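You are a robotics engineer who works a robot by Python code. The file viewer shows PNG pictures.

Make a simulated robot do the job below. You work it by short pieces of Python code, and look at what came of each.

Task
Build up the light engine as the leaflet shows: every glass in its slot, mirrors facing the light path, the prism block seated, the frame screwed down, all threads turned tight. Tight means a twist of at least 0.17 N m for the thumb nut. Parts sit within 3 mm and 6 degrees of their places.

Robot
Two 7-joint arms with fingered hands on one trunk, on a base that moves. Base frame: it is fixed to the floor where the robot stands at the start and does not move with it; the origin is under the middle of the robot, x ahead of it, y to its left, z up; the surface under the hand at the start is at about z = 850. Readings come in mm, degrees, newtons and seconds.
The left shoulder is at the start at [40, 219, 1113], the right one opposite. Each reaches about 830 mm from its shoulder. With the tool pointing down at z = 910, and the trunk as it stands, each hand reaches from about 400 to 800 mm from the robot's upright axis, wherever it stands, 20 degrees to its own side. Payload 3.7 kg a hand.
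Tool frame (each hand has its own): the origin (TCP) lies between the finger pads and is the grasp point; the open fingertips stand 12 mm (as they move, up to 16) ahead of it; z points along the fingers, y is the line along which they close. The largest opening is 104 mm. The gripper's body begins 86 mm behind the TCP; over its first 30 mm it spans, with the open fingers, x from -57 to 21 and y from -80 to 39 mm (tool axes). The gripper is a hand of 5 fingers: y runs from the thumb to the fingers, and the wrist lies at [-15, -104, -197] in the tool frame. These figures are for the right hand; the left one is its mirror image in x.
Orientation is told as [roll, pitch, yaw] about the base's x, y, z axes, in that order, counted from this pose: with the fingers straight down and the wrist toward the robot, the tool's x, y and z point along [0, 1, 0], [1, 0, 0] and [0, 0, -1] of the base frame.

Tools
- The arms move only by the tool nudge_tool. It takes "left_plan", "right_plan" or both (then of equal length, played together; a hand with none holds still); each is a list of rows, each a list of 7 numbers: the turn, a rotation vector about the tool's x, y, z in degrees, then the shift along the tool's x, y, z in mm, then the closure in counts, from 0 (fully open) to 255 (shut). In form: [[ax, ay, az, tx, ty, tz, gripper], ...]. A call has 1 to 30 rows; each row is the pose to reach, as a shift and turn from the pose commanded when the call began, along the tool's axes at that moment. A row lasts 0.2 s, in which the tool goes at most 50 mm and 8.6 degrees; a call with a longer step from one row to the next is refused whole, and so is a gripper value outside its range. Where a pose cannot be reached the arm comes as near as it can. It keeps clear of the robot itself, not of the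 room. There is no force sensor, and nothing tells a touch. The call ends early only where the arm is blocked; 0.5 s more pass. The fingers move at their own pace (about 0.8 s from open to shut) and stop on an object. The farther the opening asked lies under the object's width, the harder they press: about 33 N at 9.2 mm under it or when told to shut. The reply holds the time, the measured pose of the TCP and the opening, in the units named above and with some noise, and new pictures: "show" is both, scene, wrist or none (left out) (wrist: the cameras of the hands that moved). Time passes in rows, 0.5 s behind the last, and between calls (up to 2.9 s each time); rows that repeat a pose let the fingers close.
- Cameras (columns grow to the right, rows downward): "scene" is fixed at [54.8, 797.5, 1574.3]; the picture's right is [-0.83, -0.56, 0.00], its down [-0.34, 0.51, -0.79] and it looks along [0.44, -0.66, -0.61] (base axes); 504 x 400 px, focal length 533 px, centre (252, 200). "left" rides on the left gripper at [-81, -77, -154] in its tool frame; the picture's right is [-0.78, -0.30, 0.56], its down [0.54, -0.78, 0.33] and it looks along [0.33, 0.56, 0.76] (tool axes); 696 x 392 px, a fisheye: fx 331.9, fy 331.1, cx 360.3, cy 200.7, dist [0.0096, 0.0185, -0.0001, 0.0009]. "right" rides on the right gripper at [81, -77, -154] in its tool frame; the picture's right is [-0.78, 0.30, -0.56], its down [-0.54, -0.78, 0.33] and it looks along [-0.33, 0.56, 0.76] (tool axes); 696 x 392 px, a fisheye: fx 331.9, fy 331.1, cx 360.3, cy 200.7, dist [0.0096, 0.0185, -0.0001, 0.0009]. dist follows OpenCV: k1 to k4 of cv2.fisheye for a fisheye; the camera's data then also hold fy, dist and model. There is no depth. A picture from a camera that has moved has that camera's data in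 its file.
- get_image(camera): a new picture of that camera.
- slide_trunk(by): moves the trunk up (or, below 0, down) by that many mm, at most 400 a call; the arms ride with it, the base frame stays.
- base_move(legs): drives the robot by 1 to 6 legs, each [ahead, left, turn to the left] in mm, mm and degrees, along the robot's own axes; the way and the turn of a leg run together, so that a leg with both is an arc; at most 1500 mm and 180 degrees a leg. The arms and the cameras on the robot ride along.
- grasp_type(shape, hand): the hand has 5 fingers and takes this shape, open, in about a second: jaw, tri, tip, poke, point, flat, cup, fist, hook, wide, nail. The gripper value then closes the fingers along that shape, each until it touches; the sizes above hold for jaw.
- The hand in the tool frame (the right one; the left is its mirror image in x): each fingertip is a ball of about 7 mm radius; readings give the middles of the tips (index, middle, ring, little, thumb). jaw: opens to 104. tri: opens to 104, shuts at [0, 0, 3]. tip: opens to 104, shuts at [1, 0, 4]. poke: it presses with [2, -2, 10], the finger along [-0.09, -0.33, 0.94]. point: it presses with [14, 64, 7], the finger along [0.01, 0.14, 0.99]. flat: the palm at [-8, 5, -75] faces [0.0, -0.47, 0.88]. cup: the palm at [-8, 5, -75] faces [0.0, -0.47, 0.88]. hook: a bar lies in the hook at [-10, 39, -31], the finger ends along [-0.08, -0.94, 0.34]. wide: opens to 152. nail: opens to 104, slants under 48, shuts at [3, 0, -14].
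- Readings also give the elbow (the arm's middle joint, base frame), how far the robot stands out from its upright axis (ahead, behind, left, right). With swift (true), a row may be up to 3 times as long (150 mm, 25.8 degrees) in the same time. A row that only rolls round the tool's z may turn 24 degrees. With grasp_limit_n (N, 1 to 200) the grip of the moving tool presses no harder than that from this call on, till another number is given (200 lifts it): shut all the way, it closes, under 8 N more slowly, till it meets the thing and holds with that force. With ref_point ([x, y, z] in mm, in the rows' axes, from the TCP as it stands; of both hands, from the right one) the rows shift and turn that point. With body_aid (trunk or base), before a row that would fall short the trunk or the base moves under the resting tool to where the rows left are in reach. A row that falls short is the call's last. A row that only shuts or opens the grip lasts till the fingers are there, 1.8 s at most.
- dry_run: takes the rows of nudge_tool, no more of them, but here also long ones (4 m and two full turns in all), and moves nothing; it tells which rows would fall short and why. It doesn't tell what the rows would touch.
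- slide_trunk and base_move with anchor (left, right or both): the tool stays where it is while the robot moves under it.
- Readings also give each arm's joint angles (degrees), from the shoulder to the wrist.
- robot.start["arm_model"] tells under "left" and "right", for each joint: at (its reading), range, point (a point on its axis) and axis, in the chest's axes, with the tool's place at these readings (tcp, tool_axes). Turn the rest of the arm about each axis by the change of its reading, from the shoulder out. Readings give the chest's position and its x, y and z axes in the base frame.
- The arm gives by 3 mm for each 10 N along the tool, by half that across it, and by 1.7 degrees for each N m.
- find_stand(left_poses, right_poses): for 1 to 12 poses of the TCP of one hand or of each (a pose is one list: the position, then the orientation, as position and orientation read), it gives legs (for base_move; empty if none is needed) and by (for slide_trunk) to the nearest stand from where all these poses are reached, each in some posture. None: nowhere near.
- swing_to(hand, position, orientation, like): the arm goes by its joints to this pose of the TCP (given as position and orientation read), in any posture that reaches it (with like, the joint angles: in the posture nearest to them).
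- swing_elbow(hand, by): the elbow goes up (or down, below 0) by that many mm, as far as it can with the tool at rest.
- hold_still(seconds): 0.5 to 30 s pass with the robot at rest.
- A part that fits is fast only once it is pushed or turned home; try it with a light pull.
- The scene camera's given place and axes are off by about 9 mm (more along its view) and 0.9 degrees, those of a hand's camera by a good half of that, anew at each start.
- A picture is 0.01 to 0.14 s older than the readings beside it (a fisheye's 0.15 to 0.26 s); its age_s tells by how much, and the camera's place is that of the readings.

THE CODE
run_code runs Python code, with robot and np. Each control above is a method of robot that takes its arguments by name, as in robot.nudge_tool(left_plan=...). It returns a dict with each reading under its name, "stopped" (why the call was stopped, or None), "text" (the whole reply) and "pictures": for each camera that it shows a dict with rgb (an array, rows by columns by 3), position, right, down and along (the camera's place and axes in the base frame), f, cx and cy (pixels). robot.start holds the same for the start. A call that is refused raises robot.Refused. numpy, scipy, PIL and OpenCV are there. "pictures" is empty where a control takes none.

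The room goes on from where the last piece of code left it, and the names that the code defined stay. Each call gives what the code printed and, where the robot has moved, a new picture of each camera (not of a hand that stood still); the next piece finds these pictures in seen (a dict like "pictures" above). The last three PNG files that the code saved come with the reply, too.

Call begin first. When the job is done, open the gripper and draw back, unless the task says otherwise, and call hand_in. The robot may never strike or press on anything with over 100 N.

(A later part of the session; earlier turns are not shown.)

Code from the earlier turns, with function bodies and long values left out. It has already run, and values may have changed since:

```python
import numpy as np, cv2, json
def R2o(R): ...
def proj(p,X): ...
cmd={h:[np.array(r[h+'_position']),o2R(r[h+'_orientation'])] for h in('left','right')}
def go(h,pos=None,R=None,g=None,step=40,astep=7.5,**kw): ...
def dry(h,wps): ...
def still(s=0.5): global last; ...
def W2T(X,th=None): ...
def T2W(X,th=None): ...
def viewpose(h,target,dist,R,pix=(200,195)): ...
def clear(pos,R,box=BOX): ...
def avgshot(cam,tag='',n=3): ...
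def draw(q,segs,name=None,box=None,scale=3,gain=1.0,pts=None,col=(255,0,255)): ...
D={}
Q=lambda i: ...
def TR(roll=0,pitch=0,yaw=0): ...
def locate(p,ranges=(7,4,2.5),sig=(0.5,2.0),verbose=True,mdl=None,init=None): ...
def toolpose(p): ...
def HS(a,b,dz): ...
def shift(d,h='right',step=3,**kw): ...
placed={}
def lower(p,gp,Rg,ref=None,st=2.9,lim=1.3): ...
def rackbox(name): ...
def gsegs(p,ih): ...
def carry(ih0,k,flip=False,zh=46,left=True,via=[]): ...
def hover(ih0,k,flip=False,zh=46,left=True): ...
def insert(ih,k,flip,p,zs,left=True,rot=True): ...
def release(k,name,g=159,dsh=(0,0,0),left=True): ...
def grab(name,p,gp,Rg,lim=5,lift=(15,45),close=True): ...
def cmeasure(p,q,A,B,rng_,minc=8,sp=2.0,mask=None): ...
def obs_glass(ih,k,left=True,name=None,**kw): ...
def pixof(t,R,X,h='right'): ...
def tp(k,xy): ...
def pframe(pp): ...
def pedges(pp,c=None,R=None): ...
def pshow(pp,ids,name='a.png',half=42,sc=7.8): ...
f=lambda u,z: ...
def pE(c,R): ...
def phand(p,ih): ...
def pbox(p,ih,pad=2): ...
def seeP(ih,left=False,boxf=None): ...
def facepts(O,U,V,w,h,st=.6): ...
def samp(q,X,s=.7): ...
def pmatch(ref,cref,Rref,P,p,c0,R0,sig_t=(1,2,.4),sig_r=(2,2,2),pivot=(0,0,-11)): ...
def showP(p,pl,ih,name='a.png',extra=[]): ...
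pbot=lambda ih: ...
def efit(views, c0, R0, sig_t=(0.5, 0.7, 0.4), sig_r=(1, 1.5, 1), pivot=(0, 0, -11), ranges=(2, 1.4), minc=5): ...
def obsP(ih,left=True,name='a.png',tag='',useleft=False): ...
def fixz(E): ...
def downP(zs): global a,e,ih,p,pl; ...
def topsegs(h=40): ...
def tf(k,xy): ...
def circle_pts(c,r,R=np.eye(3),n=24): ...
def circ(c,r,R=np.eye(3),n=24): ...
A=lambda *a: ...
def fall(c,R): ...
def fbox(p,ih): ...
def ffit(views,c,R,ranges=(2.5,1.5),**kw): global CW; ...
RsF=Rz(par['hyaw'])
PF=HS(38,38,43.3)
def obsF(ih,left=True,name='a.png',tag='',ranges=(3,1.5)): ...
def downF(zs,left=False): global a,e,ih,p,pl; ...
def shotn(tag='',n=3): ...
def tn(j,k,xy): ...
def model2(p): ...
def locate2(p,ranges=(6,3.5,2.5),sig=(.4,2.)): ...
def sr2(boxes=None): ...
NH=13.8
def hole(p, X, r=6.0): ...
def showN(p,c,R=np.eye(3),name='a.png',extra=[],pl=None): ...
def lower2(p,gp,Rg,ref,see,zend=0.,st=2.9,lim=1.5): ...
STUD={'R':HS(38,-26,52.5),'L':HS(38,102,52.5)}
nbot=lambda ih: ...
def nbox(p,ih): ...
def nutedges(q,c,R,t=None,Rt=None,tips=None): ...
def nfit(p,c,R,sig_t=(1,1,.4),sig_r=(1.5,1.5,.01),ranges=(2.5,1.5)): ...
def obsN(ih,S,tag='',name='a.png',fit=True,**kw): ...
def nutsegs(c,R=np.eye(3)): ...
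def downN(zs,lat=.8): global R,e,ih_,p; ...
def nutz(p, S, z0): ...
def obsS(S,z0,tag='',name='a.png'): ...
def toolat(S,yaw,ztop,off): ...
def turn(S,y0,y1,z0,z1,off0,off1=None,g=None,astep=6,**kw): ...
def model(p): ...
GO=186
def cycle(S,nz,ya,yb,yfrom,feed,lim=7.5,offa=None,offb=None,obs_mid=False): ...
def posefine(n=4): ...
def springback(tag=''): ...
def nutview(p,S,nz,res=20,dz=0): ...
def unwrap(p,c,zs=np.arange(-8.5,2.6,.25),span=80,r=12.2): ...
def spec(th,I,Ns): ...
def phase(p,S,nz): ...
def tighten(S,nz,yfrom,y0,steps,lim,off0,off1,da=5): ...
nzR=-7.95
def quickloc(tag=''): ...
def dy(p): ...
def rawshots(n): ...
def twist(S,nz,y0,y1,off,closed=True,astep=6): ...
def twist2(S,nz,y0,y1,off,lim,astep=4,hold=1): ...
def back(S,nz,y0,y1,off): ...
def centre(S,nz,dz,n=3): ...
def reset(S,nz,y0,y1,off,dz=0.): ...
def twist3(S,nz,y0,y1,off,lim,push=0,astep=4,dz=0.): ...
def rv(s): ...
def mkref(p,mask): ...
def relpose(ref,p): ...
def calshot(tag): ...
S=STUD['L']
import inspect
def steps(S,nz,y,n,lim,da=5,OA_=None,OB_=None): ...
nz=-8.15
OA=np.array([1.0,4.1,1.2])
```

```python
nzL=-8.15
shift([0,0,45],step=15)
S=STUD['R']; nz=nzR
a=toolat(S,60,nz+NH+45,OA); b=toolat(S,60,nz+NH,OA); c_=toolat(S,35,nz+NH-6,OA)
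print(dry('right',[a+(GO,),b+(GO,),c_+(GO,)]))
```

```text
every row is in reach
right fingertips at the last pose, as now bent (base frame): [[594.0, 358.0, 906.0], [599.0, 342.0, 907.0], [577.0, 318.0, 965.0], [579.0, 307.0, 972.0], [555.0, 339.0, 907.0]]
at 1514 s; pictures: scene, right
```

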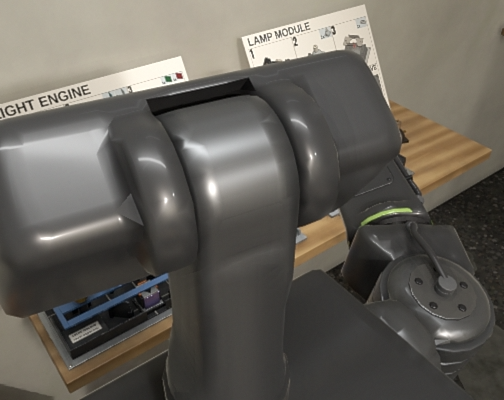

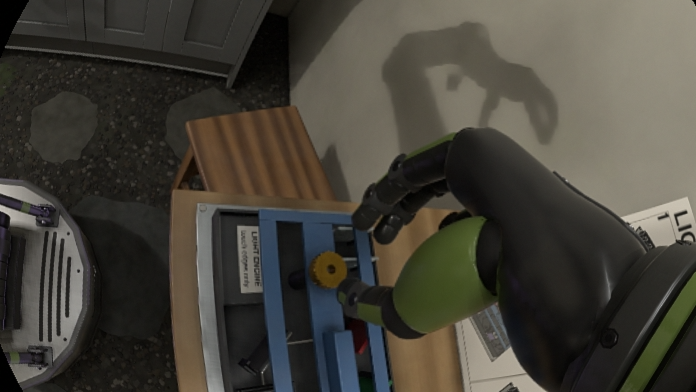

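```python
go('right',*toolat(S,60,nz+NH+45,OA),verbose=False)
go('right',*toolat(S,60,nz+NH+22,OA),verbose=False)
still(.7); p=avgshot('right','',2); p['placed']=list(placed); D[p['id']]=np.zeros(6); locate(p,(9,6,3.5,2.5),sig=(.5,4)); p['true']=toolpose(p)
OR=p['true'][0]-W2T(cmd['right'][0]); print(OR, p['tips'])
draw(Q(p['id']),nutsegs(S+[0,0,nz+NH]),'a.png',(260,165,460,365),5,1.6)
```

```text
loc 725 D [ 0.03 -0.1  -0.21  0.47  0.83 -1.03] sd [0.03 0.03 0.02 0.1  0.15 0.19] n 526 med 0.13 inl 0.94
[0.992369   5.02424875 1.47570465] [[8.3, 21.7, 4.1], [-8.0, 20.7, 2.9], [-25.9, -6.4, -55.0], [-36.5, -7.3, -61.6], [1.0, -22.4, 3.2]]
at 1517 s; pictures: scene, right, a.png
```

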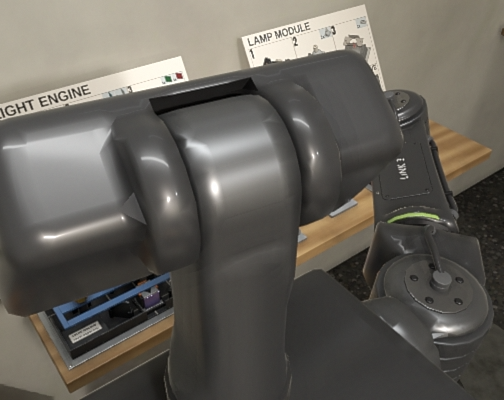

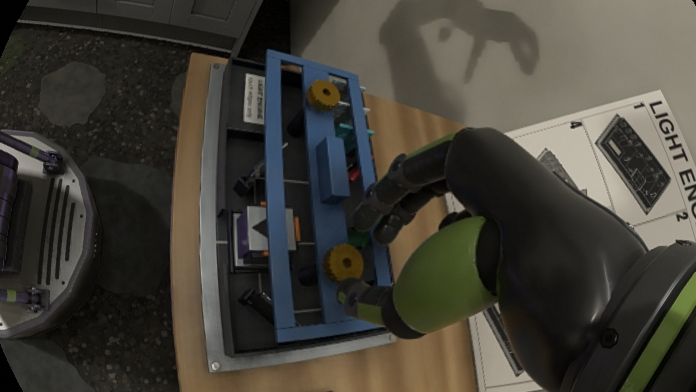

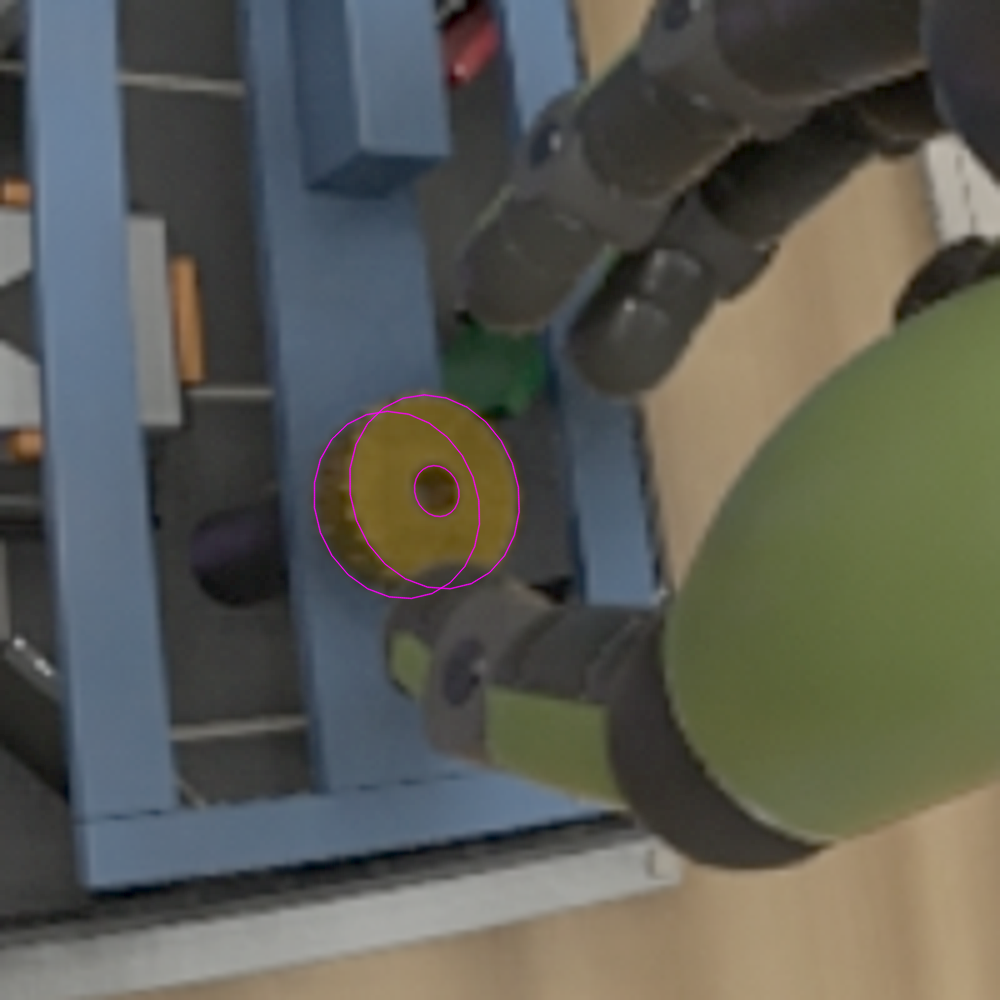

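```python
OA=np.array([1.0,4.5,1.3])
go('right',*toolat(S,60,nz+NH+10,OA),verbose=False,step=6)
go('right',*toolat(S,60,nz+NH+1.5,OA),verbose=False,step=4)
p=centre(S,nz,.3); print('phase',np.round(phase(p,S,nz),1)); OA=p['off'].copy(); print(OA)
r=twist3(S,nz,60,42,OA,20,push=6,dz=.3)
p=reset(S,nz,42,60,OA,0.3)
```

```text
open 726 nut z -7.96 [-0.01  0.05] in hand [-0.71  2.52  1.76] yaw 59.86 (-0.14) off [-0.   3.7  1.5] 29.4 [8.3, 21.7, 4.1] [-8.0, 20.7, 2.9] [1.0, -22.4, 3.2]
 open 727 nut z -7.85 [-0.    0.01] in hand [-0.19  0.64  0.21] yaw 59.89 (-0.11) off [0.4 4.4 1.4] 29.4 [8.3, 21.7, 4.1] [-8.0, 20.7, 2.9] [1.0, -22.4, 3.2]
 open 728 nut z -7.84 [-0.03  0.06] in hand [0.06 1.78 0.05] yaw 59.85 (-0.15) off [0.4 3.8 1.3] 29.4 [8.3, 21.7, 4.1] [-8.0, 20.7, 2.9] [1.0, -22.4, 3.2]
phase [ 9.6 52.3]
[0.41493523 3.79525748 1.27511243]
   lim 20 push 6 dyaw 0.13 rot vs free [ 0.2  -0.26  0.23] later [ 0.21 -0.27  0.23] nut in hand [-0.3  0.6 -1.6] off [1.  4.3 5.4] [9.2, 14.0, 4.5] [-7.7, 14.0, 3.3] [-5.0, -16.0, 2.2]
   phase at end [ 9.8 38.2]
 open 732 nut z -7.90 [-0.04  0.11] in hand [-1.03  1.76  0.67] yaw 59.94 (-0.06) off [-0.5  3.9  1.5] 28.6 [8.9, 21.1, 4.2] [-8.0, 21.1, 4.1] [0.6, -22.5, 2.7]
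 open 733 nut z -8.05 [-0.02  0.04] in hand [ 0.27  1.88 -0.48] yaw 59.92 (-0.08) off [-0.3  3.2  0.6] 28.6 [8.9, 21.1, 4.2] [-8.0, 21.1, 4.1] [0.6, -22.5, 2.7]
 open 734 nut z -7.85 [-0.02  0.09] in hand [0.21 0.84 0.38] yaw 59.93 (-0.07) off [0.3 3.5 0.9] 28.6 [8.9, 21.1, 4.2] [-8.0, 21.1, 4.1] [0.6, -22.5, 2.7]
    phase [ 8.4 39.3]
at 1539 s; pictures: scene, right, a.png
```

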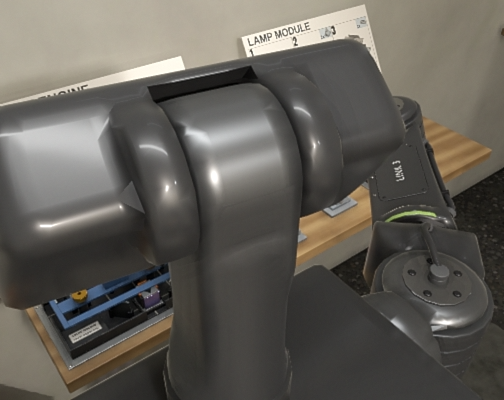

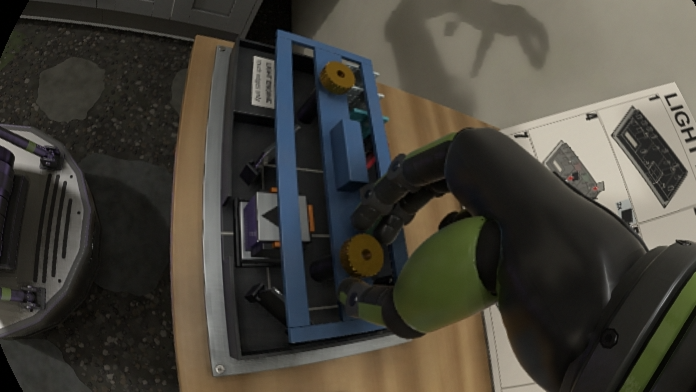

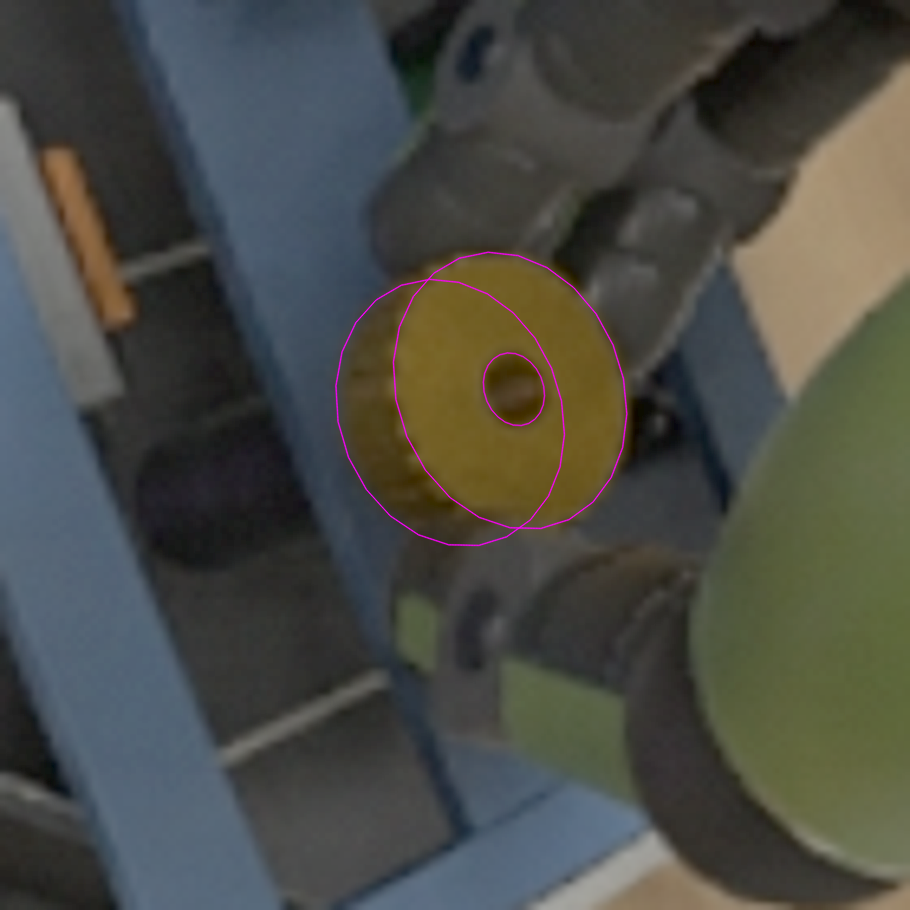

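```python
OA=np.array([.2,3.6,1.1])
for y0 in (55,50):
    p=reset(S,nz,60,y0,OA,0.3)
    r=twist3(S,nz,y0,y0-18,OA,23,push=6,dz=.3)
    p=reset(S,nz,y0-18,60,OA,0.3)
```

```text
open 735 nut z -7.87 [-0.02  0.04] in hand [-0.55  1.04 -0.1 ] yaw 55.08 (0.08) off [0.1 4.  0.6] 28.6 [8.9, 21.1, 4.2] [-8.0, 21.1, 4.1] [0.6, -22.5, 2.7]
    phase [ 9.8 56.6]
   lim 23 push 6 dyaw 0.39 rot vs free [ 0.1  -0.09  0.42] later [ 0.1  -0.09  0.43] nut in hand [-2.   1.1 -2.2] off [-0.7  5.1  4.6] [9.5, 13.2, 2.6] [-9.9, 14.9, 2.6] [-4.3, -16.6, 1.5]
   phase at end [ 9.7 30. ]
 open 739 nut z -7.89 [-0.02  0.07] in hand [ 0.57  1.63 -0.3 ] yaw 60.05 (0.05) off [0.7 3.  0.4] 26.3 [8.8, 20.6, 3.4] [-9.5, 20.7, 3.7] [0.1, -21.7, 2.7]
 open 740 nut z -7.85 [-0.03  0.11] in hand [-0.79  1.51 -0.15] yaw 60.00 (-0.00) off [0.1 3.2 0.1] 26.3 [8.8, 20.6, 3.4] [-9.5, 20.7, 3.7] [0.1, -21.7, 2.7]
 open 741 nut z -7.82 [-0.03  0.05] in hand [-0.17  0.69  0.51] yaw 60.04 (0.04) off [0.5 3.8 0.4] 26.3 [8.8, 20.6, 3.4] [-9.5, 20.7, 3.7] [0.1, -21.7, 2.7]
    phase [ 9. 48.]
 open 742 nut z -8.06 [-0.   -0.01] in hand [-0.24  1.26  0.77] yaw 49.92 (-0.08) off [0.2 3.6 1.3] 26.3 [8.8, 20.6, 3.4] [-9.5, 20.7, 3.7] [0.1, -21.7, 2.7]
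    phase [10.  35.8]
   lim 23 push 6 dyaw 0.42 rot vs free [ 0.03 -0.05  0.52] later [ 0.02 -0.06  0.53] nut in hand [-2.5  0.2 -1.1] off [-0.1  6.1  5.7] [8.6, 11.5, 4.4] [-9.6, 14.8, 2.8] [-3.9, -17.1, 1.4]
   phase at end [ 5.7 29.2]
 open 746 nut z -7.90 [-0.03  0.04] in hand [-0.84  1.31  0.67] yaw 59.68 (-0.32) off [-0.3  3.9  1.3] 30.8 [8.4, 20.7, 3.2] [-8.1, 21.8, 2.9] [-1.3, -22.6, 2.9]
 open 747 nut z -7.89 [-0.02  0.03] in hand [ 0.48  0.53 -0.32] yaw 59.72 (-0.28) off [0.7 4.2 0.7] 30.8 [8.4, 20.7, 3.2] [-8.1, 21.8, 2.9] [-1.3, -22.6, 2.9]
 open 748 nut z -8.01 [-0.04  0.06] in hand [0.16 1.64 0.67] yaw 59.68 (-0.32) off [0.7 3.8 1.1] 30.8 [8.4, 20.7, 3.2] [-8.1, 21.8, 2.9] [-1.3, -22.6, 2.9]
    phase [ 4.6 48.7]
at 1574 s; pictures: scene, a.png
```

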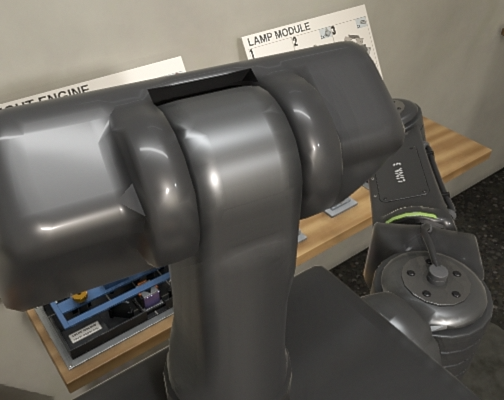

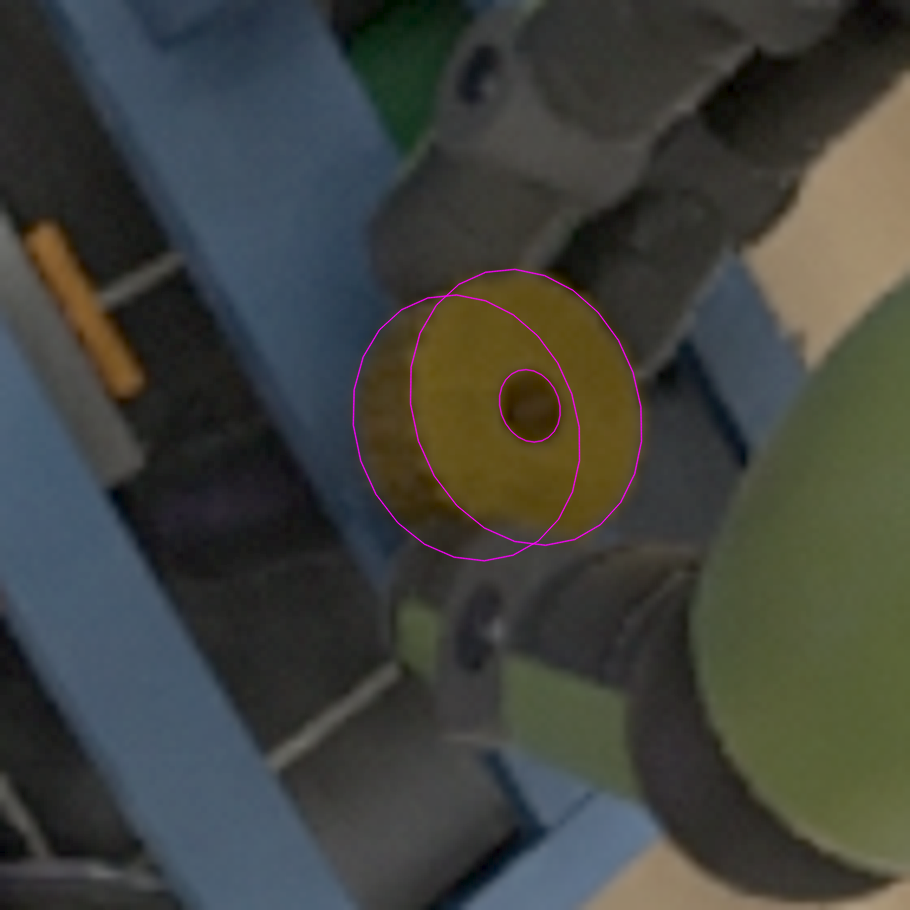

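```python
y0=47
p=reset(S,nz,60,y0,OA,0.3)
r=twist3(S,nz,y0,y0-18,OA,23,push=6,dz=.3)
p=reset(S,nz,y0-18,60,OA,0.3)
```

```text
open 749 nut z -7.85 [ 0.01 -0.03] in hand [-0.26  0.52 -0.04] yaw 46.99 (-0.01) off [0.7 4.2 0.7] 27.7 [8.4, 20.7, 3.2] [-8.9, 21.1, 3.3] [-0.9, -22.6, 2.7]
 open 750 nut z -7.89 [-0.02 -0.01] in hand [-0.02  1.58  0.99] yaw 46.97 (-0.03) off [0.6 3.7 1.4] 27.7 [8.4, 20.7, 3.2] [-8.9, 21.1, 3.3] [-0.9, -22.6, 2.7]
 open 751 nut z -7.99 [-0.02 -0.02] in hand [-0.34  1.62 -0.15] yaw 46.98 (-0.02) off [0.3 3.6 0.9] 27.7 [8.4, 20.7, 3.2] [-8.9, 21.1, 3.3] [-0.9, -22.6, 2.7]
    phase [ 5.  29.9]
   lim 23 push 6 dyaw 0.30 rot vs free [ 0.13 -0.18  0.25] later [ 0.12 -0.18  0.25] nut in hand [-2.5  1.3 -2.4] off [-0.9  5.5  4.4] [8.2, 13.2, 2.4] [-9.8, 14.8, 2.9] [-4.1, -15.7, 2.4]
   phase at end [ 4.4 46. ]
 open 755 nut z -7.91 [-0.05  0.06] in hand [-0.08  1.12  0.05] yaw 59.85 (-0.15) off [0.4 3.7 0.7] 28.3 [8.9, 20.9, 3.5] [-7.9, 21.9, 3.3] [0.0, -21.2, 3.1]
    phase [ 3.  46.2]
at 1592 s; pictures: scene, a.png
```

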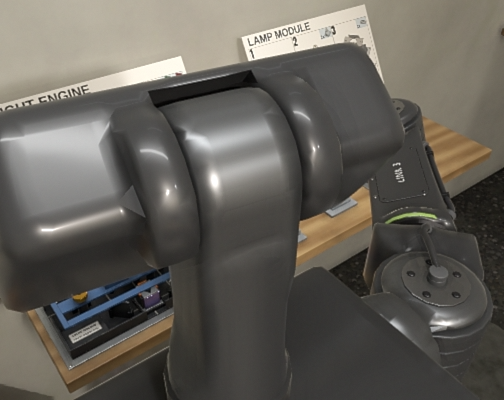

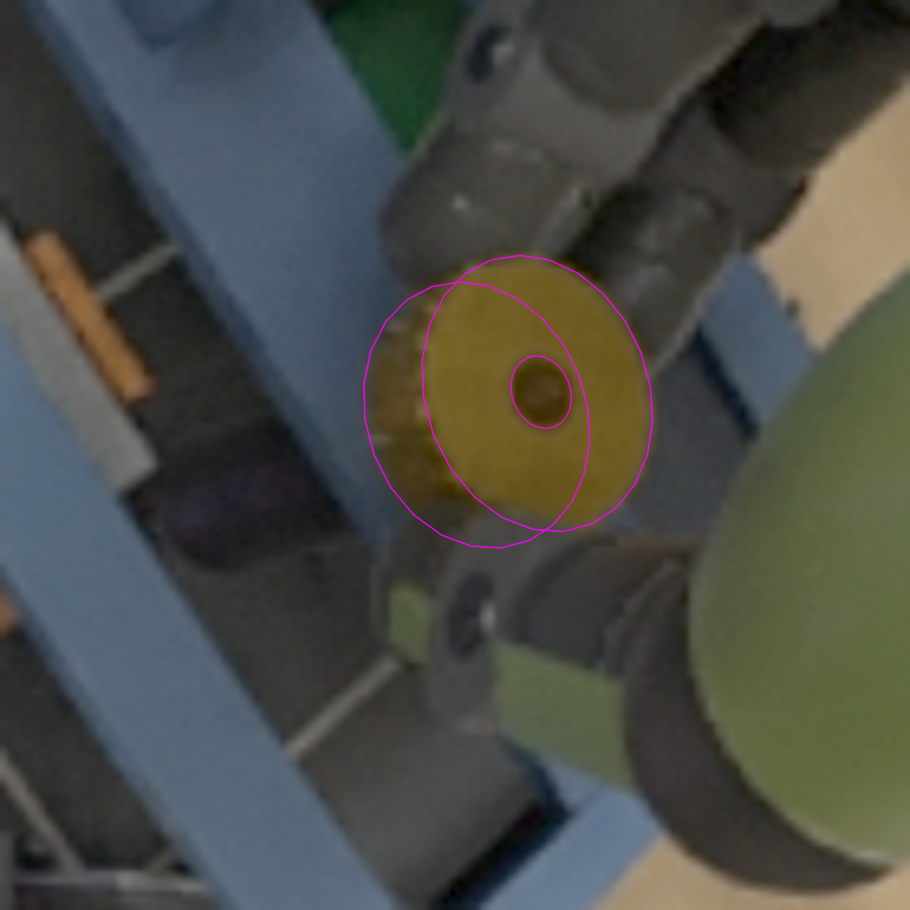

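```python
shift([0,0,50],step=15)
print(placed)
```

```text
{'s1': 'arr1', 's2': 'arr2', 's3': 'teal', 'red': 'red', 'green': 'green', 'mA': 'mir2', 'mC': 'mir1', 'mB': 'mir3'}
at 1593 s; pictures: scene, right
```

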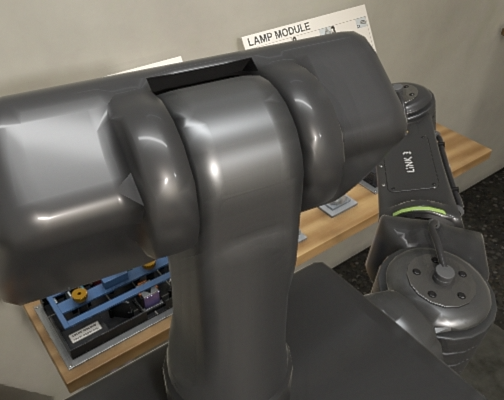

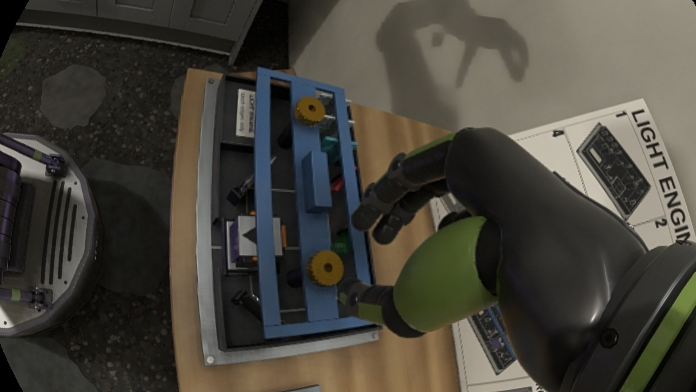

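```python
p=posefine(4); q=Q(p['id'])
segs=fall(PF,RsF)+topsegs()+nutsegs(STUD['R']+[0,0,-7.95+NH])+nutsegs(STUD['L']+[0,0,-8.1+NH])
draw(q,segs,'a.png',(185,50,405,380),4,1.6)
draw(q,[],'b.png',(185,50,405,380),4,1.6)
print(PF, R2o(RsF) if RsF is not None else None)
```

```text
[439.31366812 575.78231401 901.79010422] [180.           0.          90.03741397]
at 1594 s; pictures: scene, a.png, b.png
```

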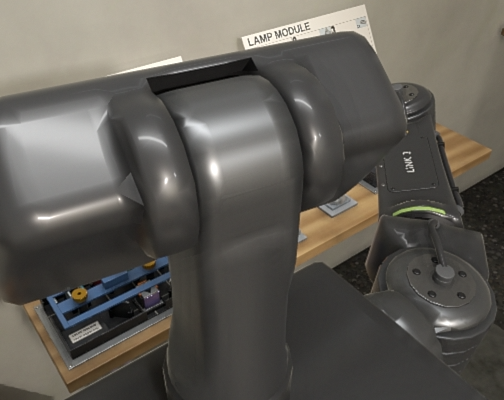

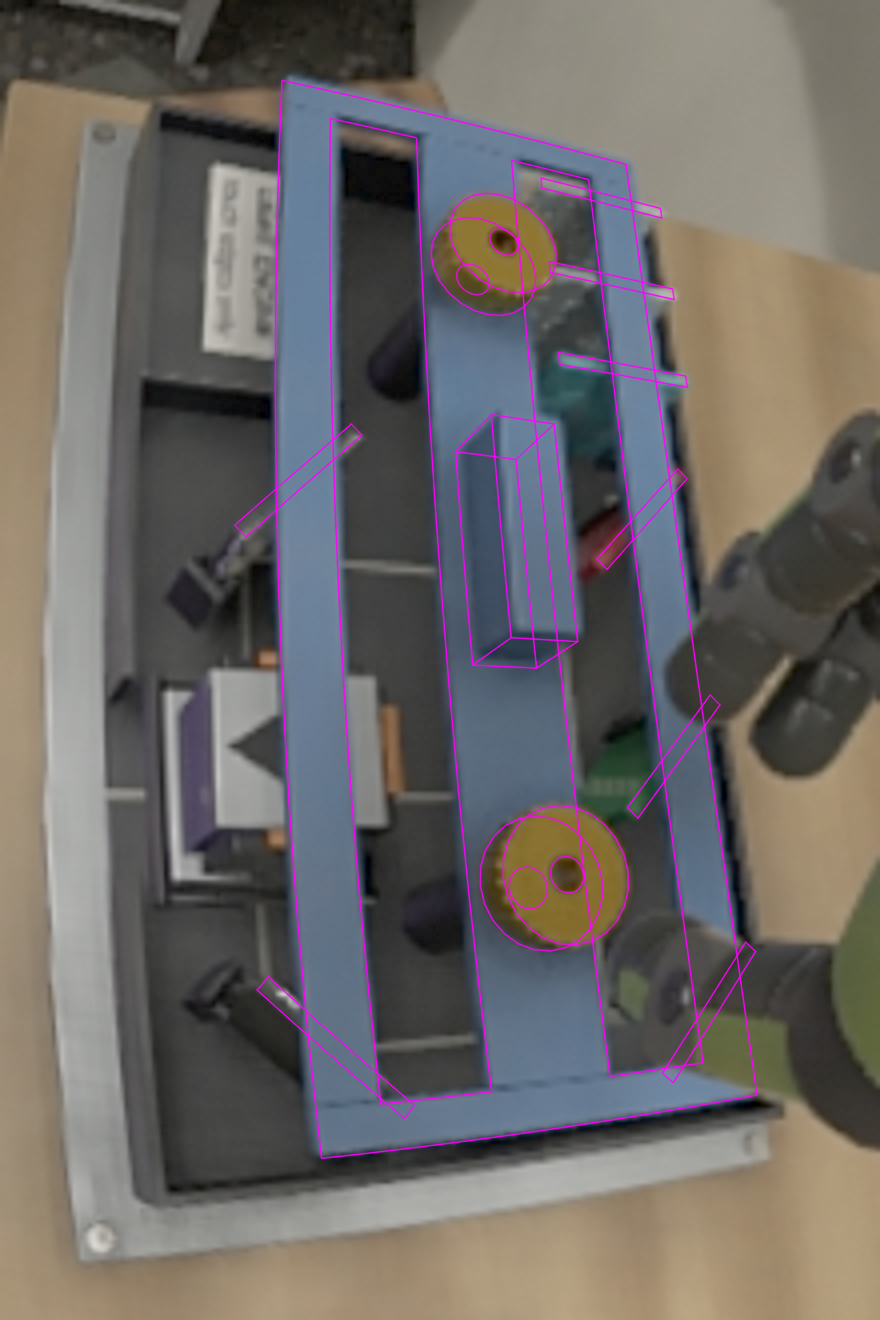

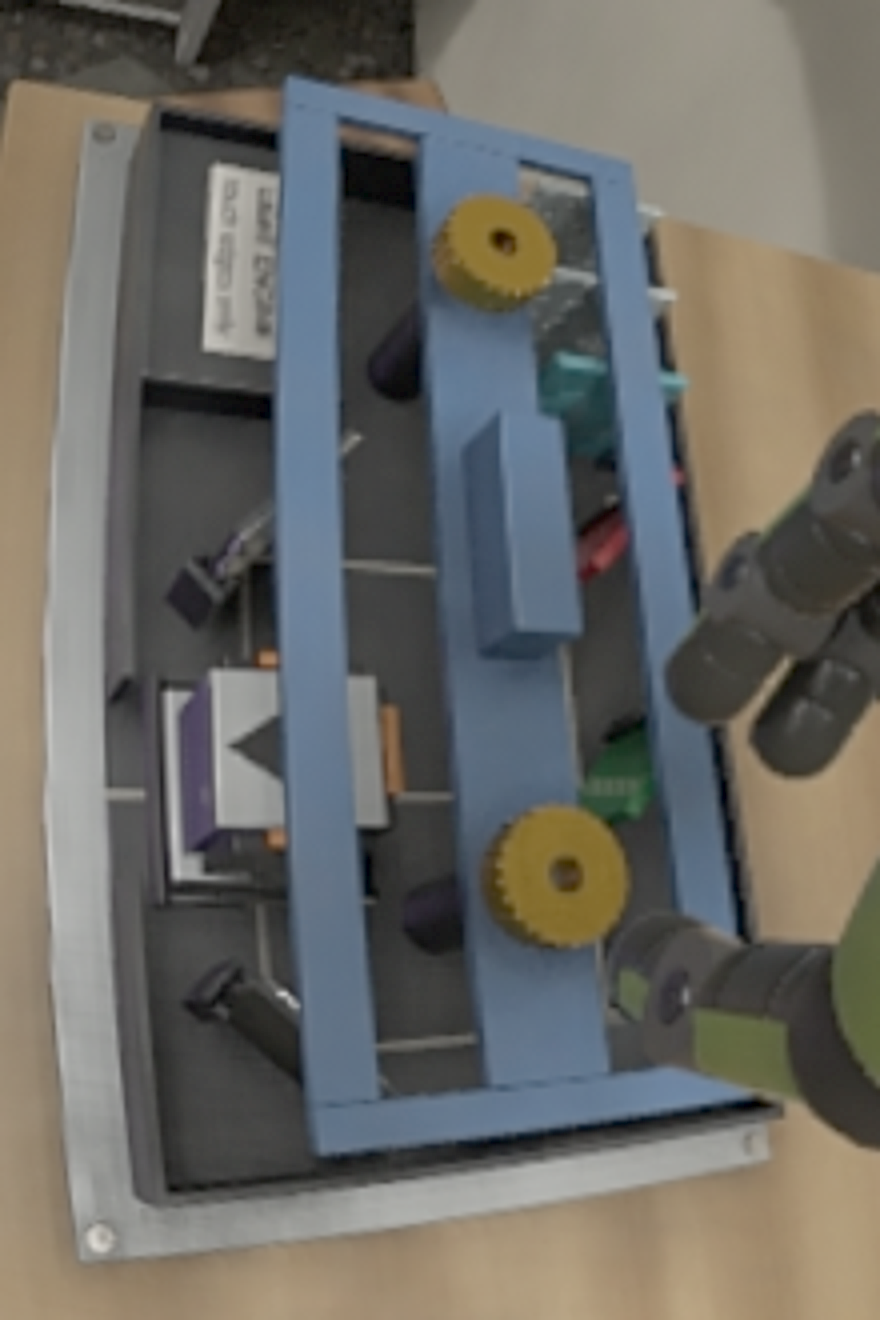

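```python
go('right',cmd['right'][0]+[0,0,60],verbose=False)
Rv=TR(0,-25,-15); tgt=T2W(HS(38,38,40))
pos=viewpose('right',tgt,230,Rv,(230,215)); print(W2T(pos),clear(pos,Rv))
print(dry('right',[(pos,Rv)]))
```

```text
[389.64444833 513.70744036 949.62892883] (np.float64(199.0), np.float64(911.0))
every row is in reach
right fingertips at the last pose, as now bent (base frame): [[556.0, 361.0, 955.0], [546.0, 347.0, 955.0], [494.0, 361.0, 998.0], [485.0, 353.0, 1003.0], [518.0, 375.0, 938.0]]
at 1595 s; pictures: scene, right
```

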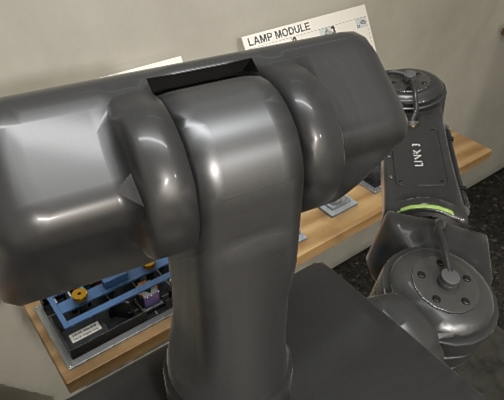

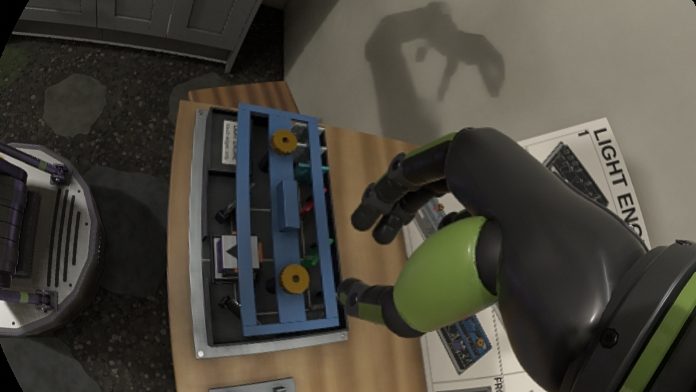

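```python
pos=viewpose('right',tgt,250,Rv,(230,215)); print(W2T(pos),clear(pos,Rv))
go('right',pos+[0,0,50],Rv,verbose=False); go('right',pos,Rv)
still(.7); p=avgshot('right','',4); p['placed']=list(placed); D[p['id']]=np.zeros(6); locate(p,(9,6,3.5,2.5),sig=(.5,4)); q=Q(p['id'])
uv=proj(q,np.array([HS(a,b,z) for a in(-20,90) for b in (-80,160) for z in (0,60)])); box=(max(uv[:,0].min(),0),max(uv[:,1].min(),0),min(uv[:,0].max(),696),min(uv[:,1].max(),392)); print(box)
draw(q,segs,'a.png',box,4,1.6); draw(q,[],'b.png',box,4,1.6);
```

```text
[375.82025335 518.14846308 963.38272167] (np.float64(218.0), np.float64(925.0))
right t 1598.8 pos [522.7 372.2 964. ] ori [0.3, -25.0, -33.7] open 28.3 err [1.3 0.9 0.6] [ 0.2 -0.2  0. ]
loc 757 D [-0.06 -0.01 -0.19  1.08  0.24 -0.15] sd [0.02 0.03 0.01 0.06 0.16 0.18] n 811 med 0.19 inl 0.88
(np.float64(36.13100435181411), np.float64(89.25661020041525), np.float64(391.8828744524494), np.float64(337.9216603138416))
at 1600 s; pictures: scene, right, a.png, b.png
```

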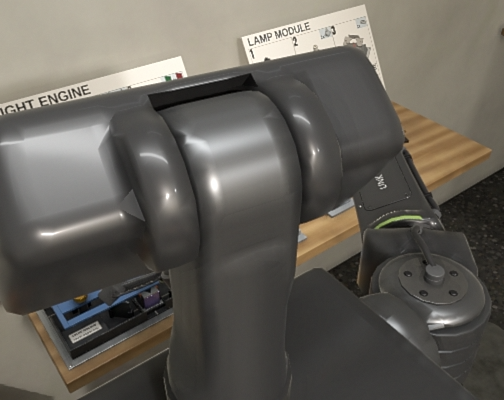

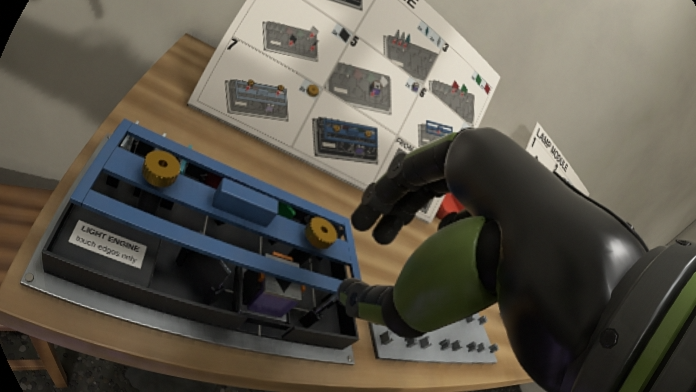

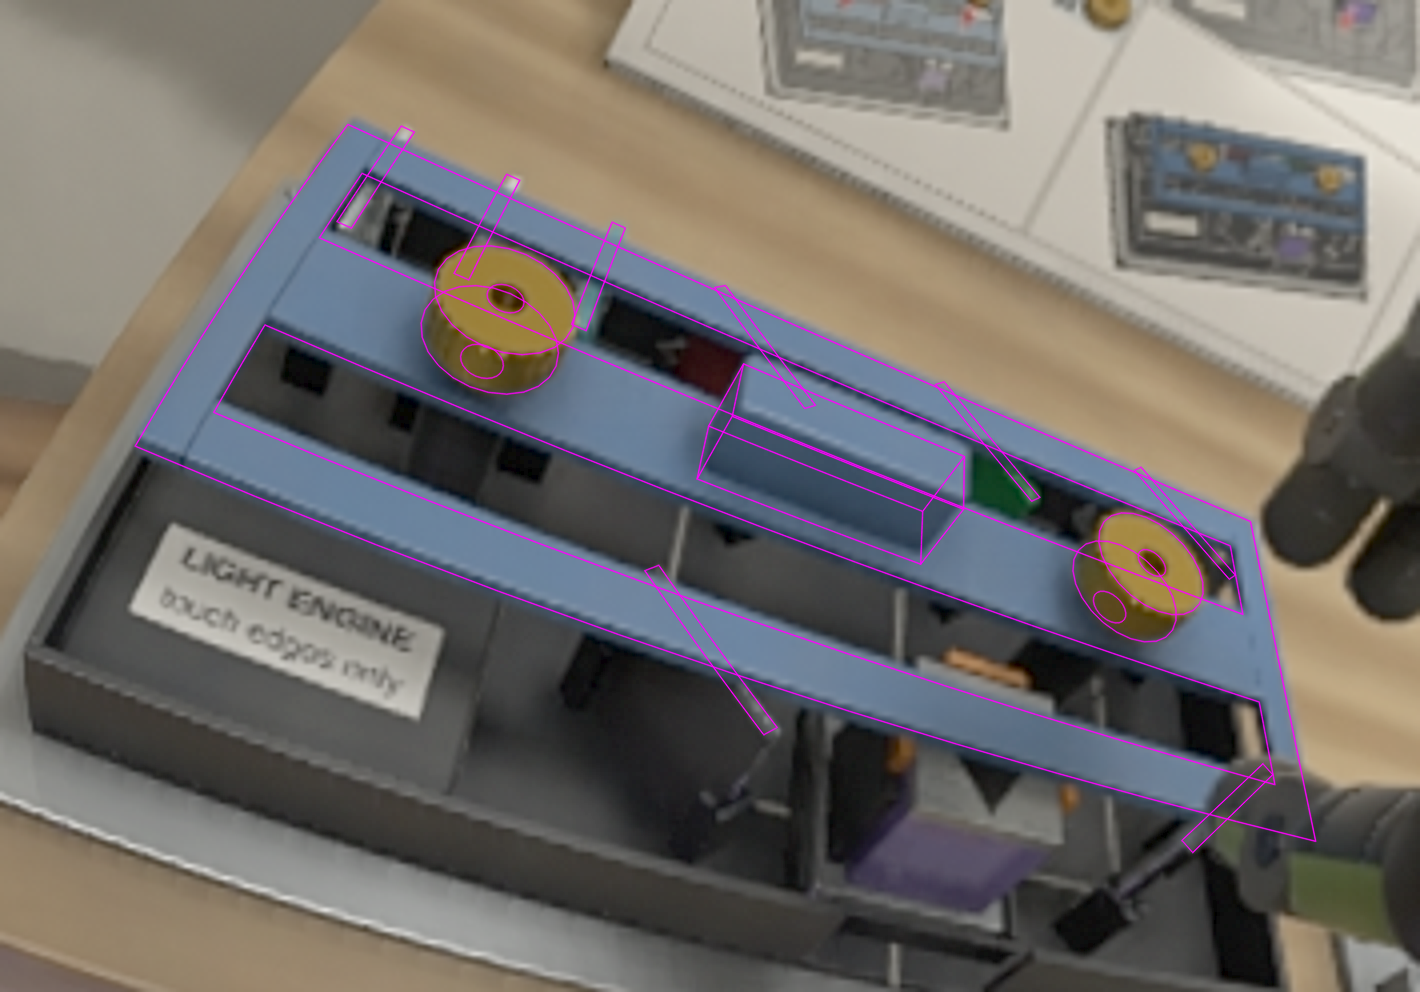

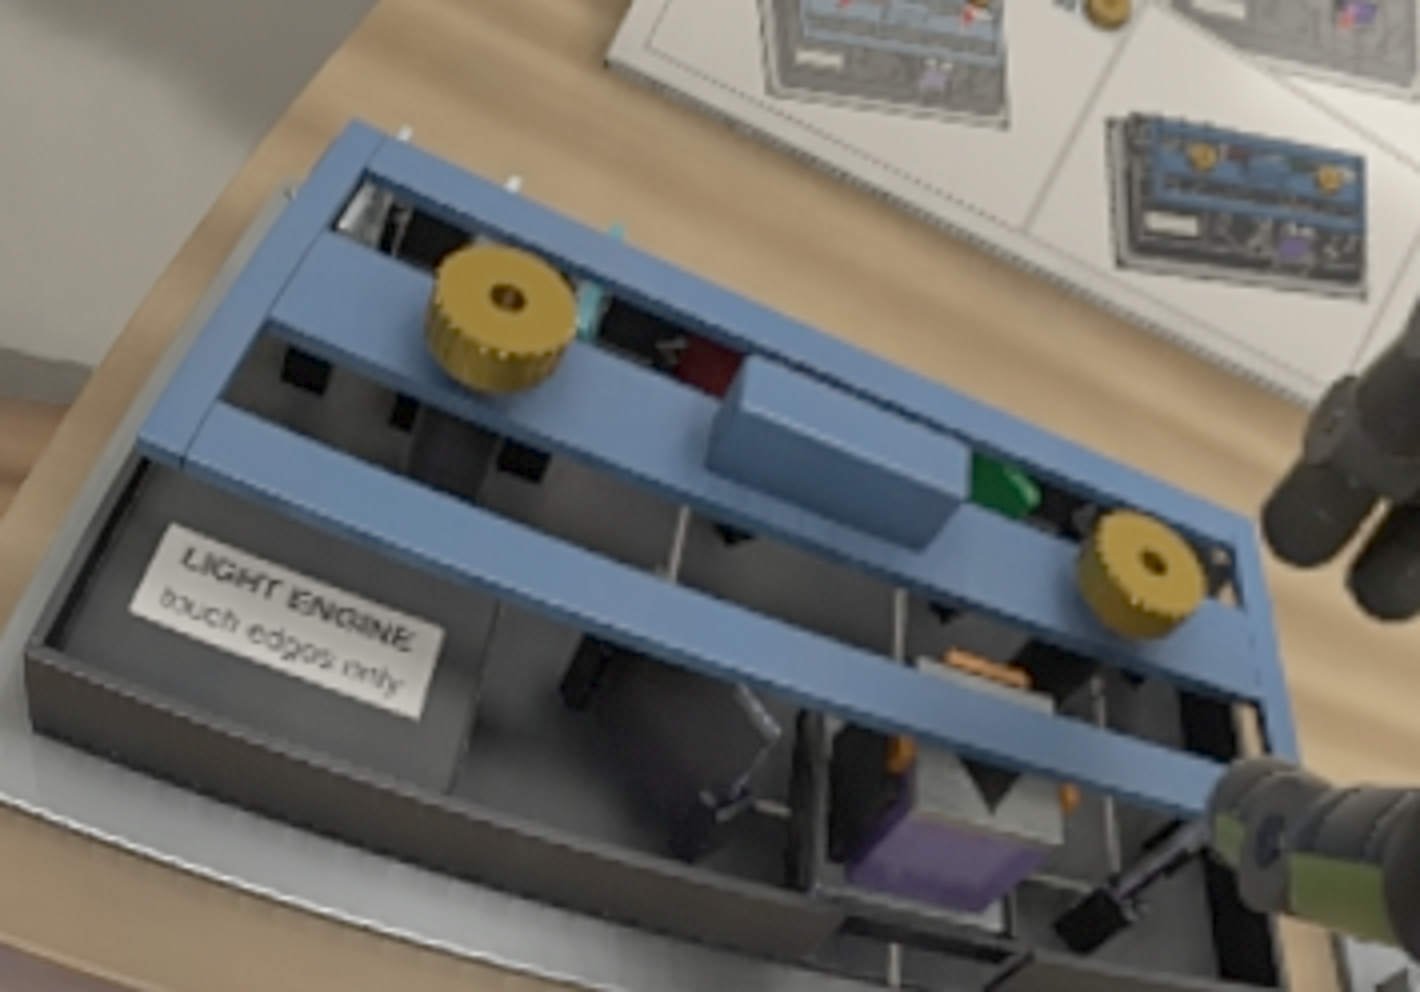

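```python
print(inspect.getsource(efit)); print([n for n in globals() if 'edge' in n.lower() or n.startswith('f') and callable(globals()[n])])
qa=Q(756); qb=Q(757)
c=PF+[0.2,0,1.2]
ia=draw(qa,fall(c,RsF),'a.png',(235,55,365,350),5,1.6); ib=draw(qb,fall(c,RsF),'b.png',(60,110,370,310),4.5,1.6)
```

```text
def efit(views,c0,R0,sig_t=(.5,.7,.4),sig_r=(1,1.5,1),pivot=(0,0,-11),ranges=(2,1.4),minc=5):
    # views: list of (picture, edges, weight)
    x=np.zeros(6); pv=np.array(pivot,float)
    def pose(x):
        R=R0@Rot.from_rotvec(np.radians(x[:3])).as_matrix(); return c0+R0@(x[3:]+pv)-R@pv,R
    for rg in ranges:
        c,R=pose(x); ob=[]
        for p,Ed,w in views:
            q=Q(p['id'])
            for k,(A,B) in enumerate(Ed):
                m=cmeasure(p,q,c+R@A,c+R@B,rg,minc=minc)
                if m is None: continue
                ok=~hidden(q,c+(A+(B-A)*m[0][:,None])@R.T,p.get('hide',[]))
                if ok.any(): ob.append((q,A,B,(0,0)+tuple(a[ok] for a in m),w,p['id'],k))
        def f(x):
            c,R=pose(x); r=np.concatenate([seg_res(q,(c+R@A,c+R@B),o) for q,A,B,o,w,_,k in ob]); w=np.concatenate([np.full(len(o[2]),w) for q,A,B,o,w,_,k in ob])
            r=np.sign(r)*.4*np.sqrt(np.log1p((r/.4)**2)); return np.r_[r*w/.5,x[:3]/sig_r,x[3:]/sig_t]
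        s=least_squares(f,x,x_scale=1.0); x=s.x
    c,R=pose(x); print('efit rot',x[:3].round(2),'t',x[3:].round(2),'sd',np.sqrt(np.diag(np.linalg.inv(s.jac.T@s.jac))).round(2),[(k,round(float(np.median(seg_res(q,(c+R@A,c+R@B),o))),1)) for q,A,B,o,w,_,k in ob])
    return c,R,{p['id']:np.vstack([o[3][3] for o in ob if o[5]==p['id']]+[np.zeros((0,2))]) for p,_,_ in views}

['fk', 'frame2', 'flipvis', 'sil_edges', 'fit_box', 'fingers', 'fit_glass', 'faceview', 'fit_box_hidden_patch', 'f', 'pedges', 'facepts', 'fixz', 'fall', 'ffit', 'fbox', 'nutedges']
at 1600 s; pictures: a.png, b.png
```

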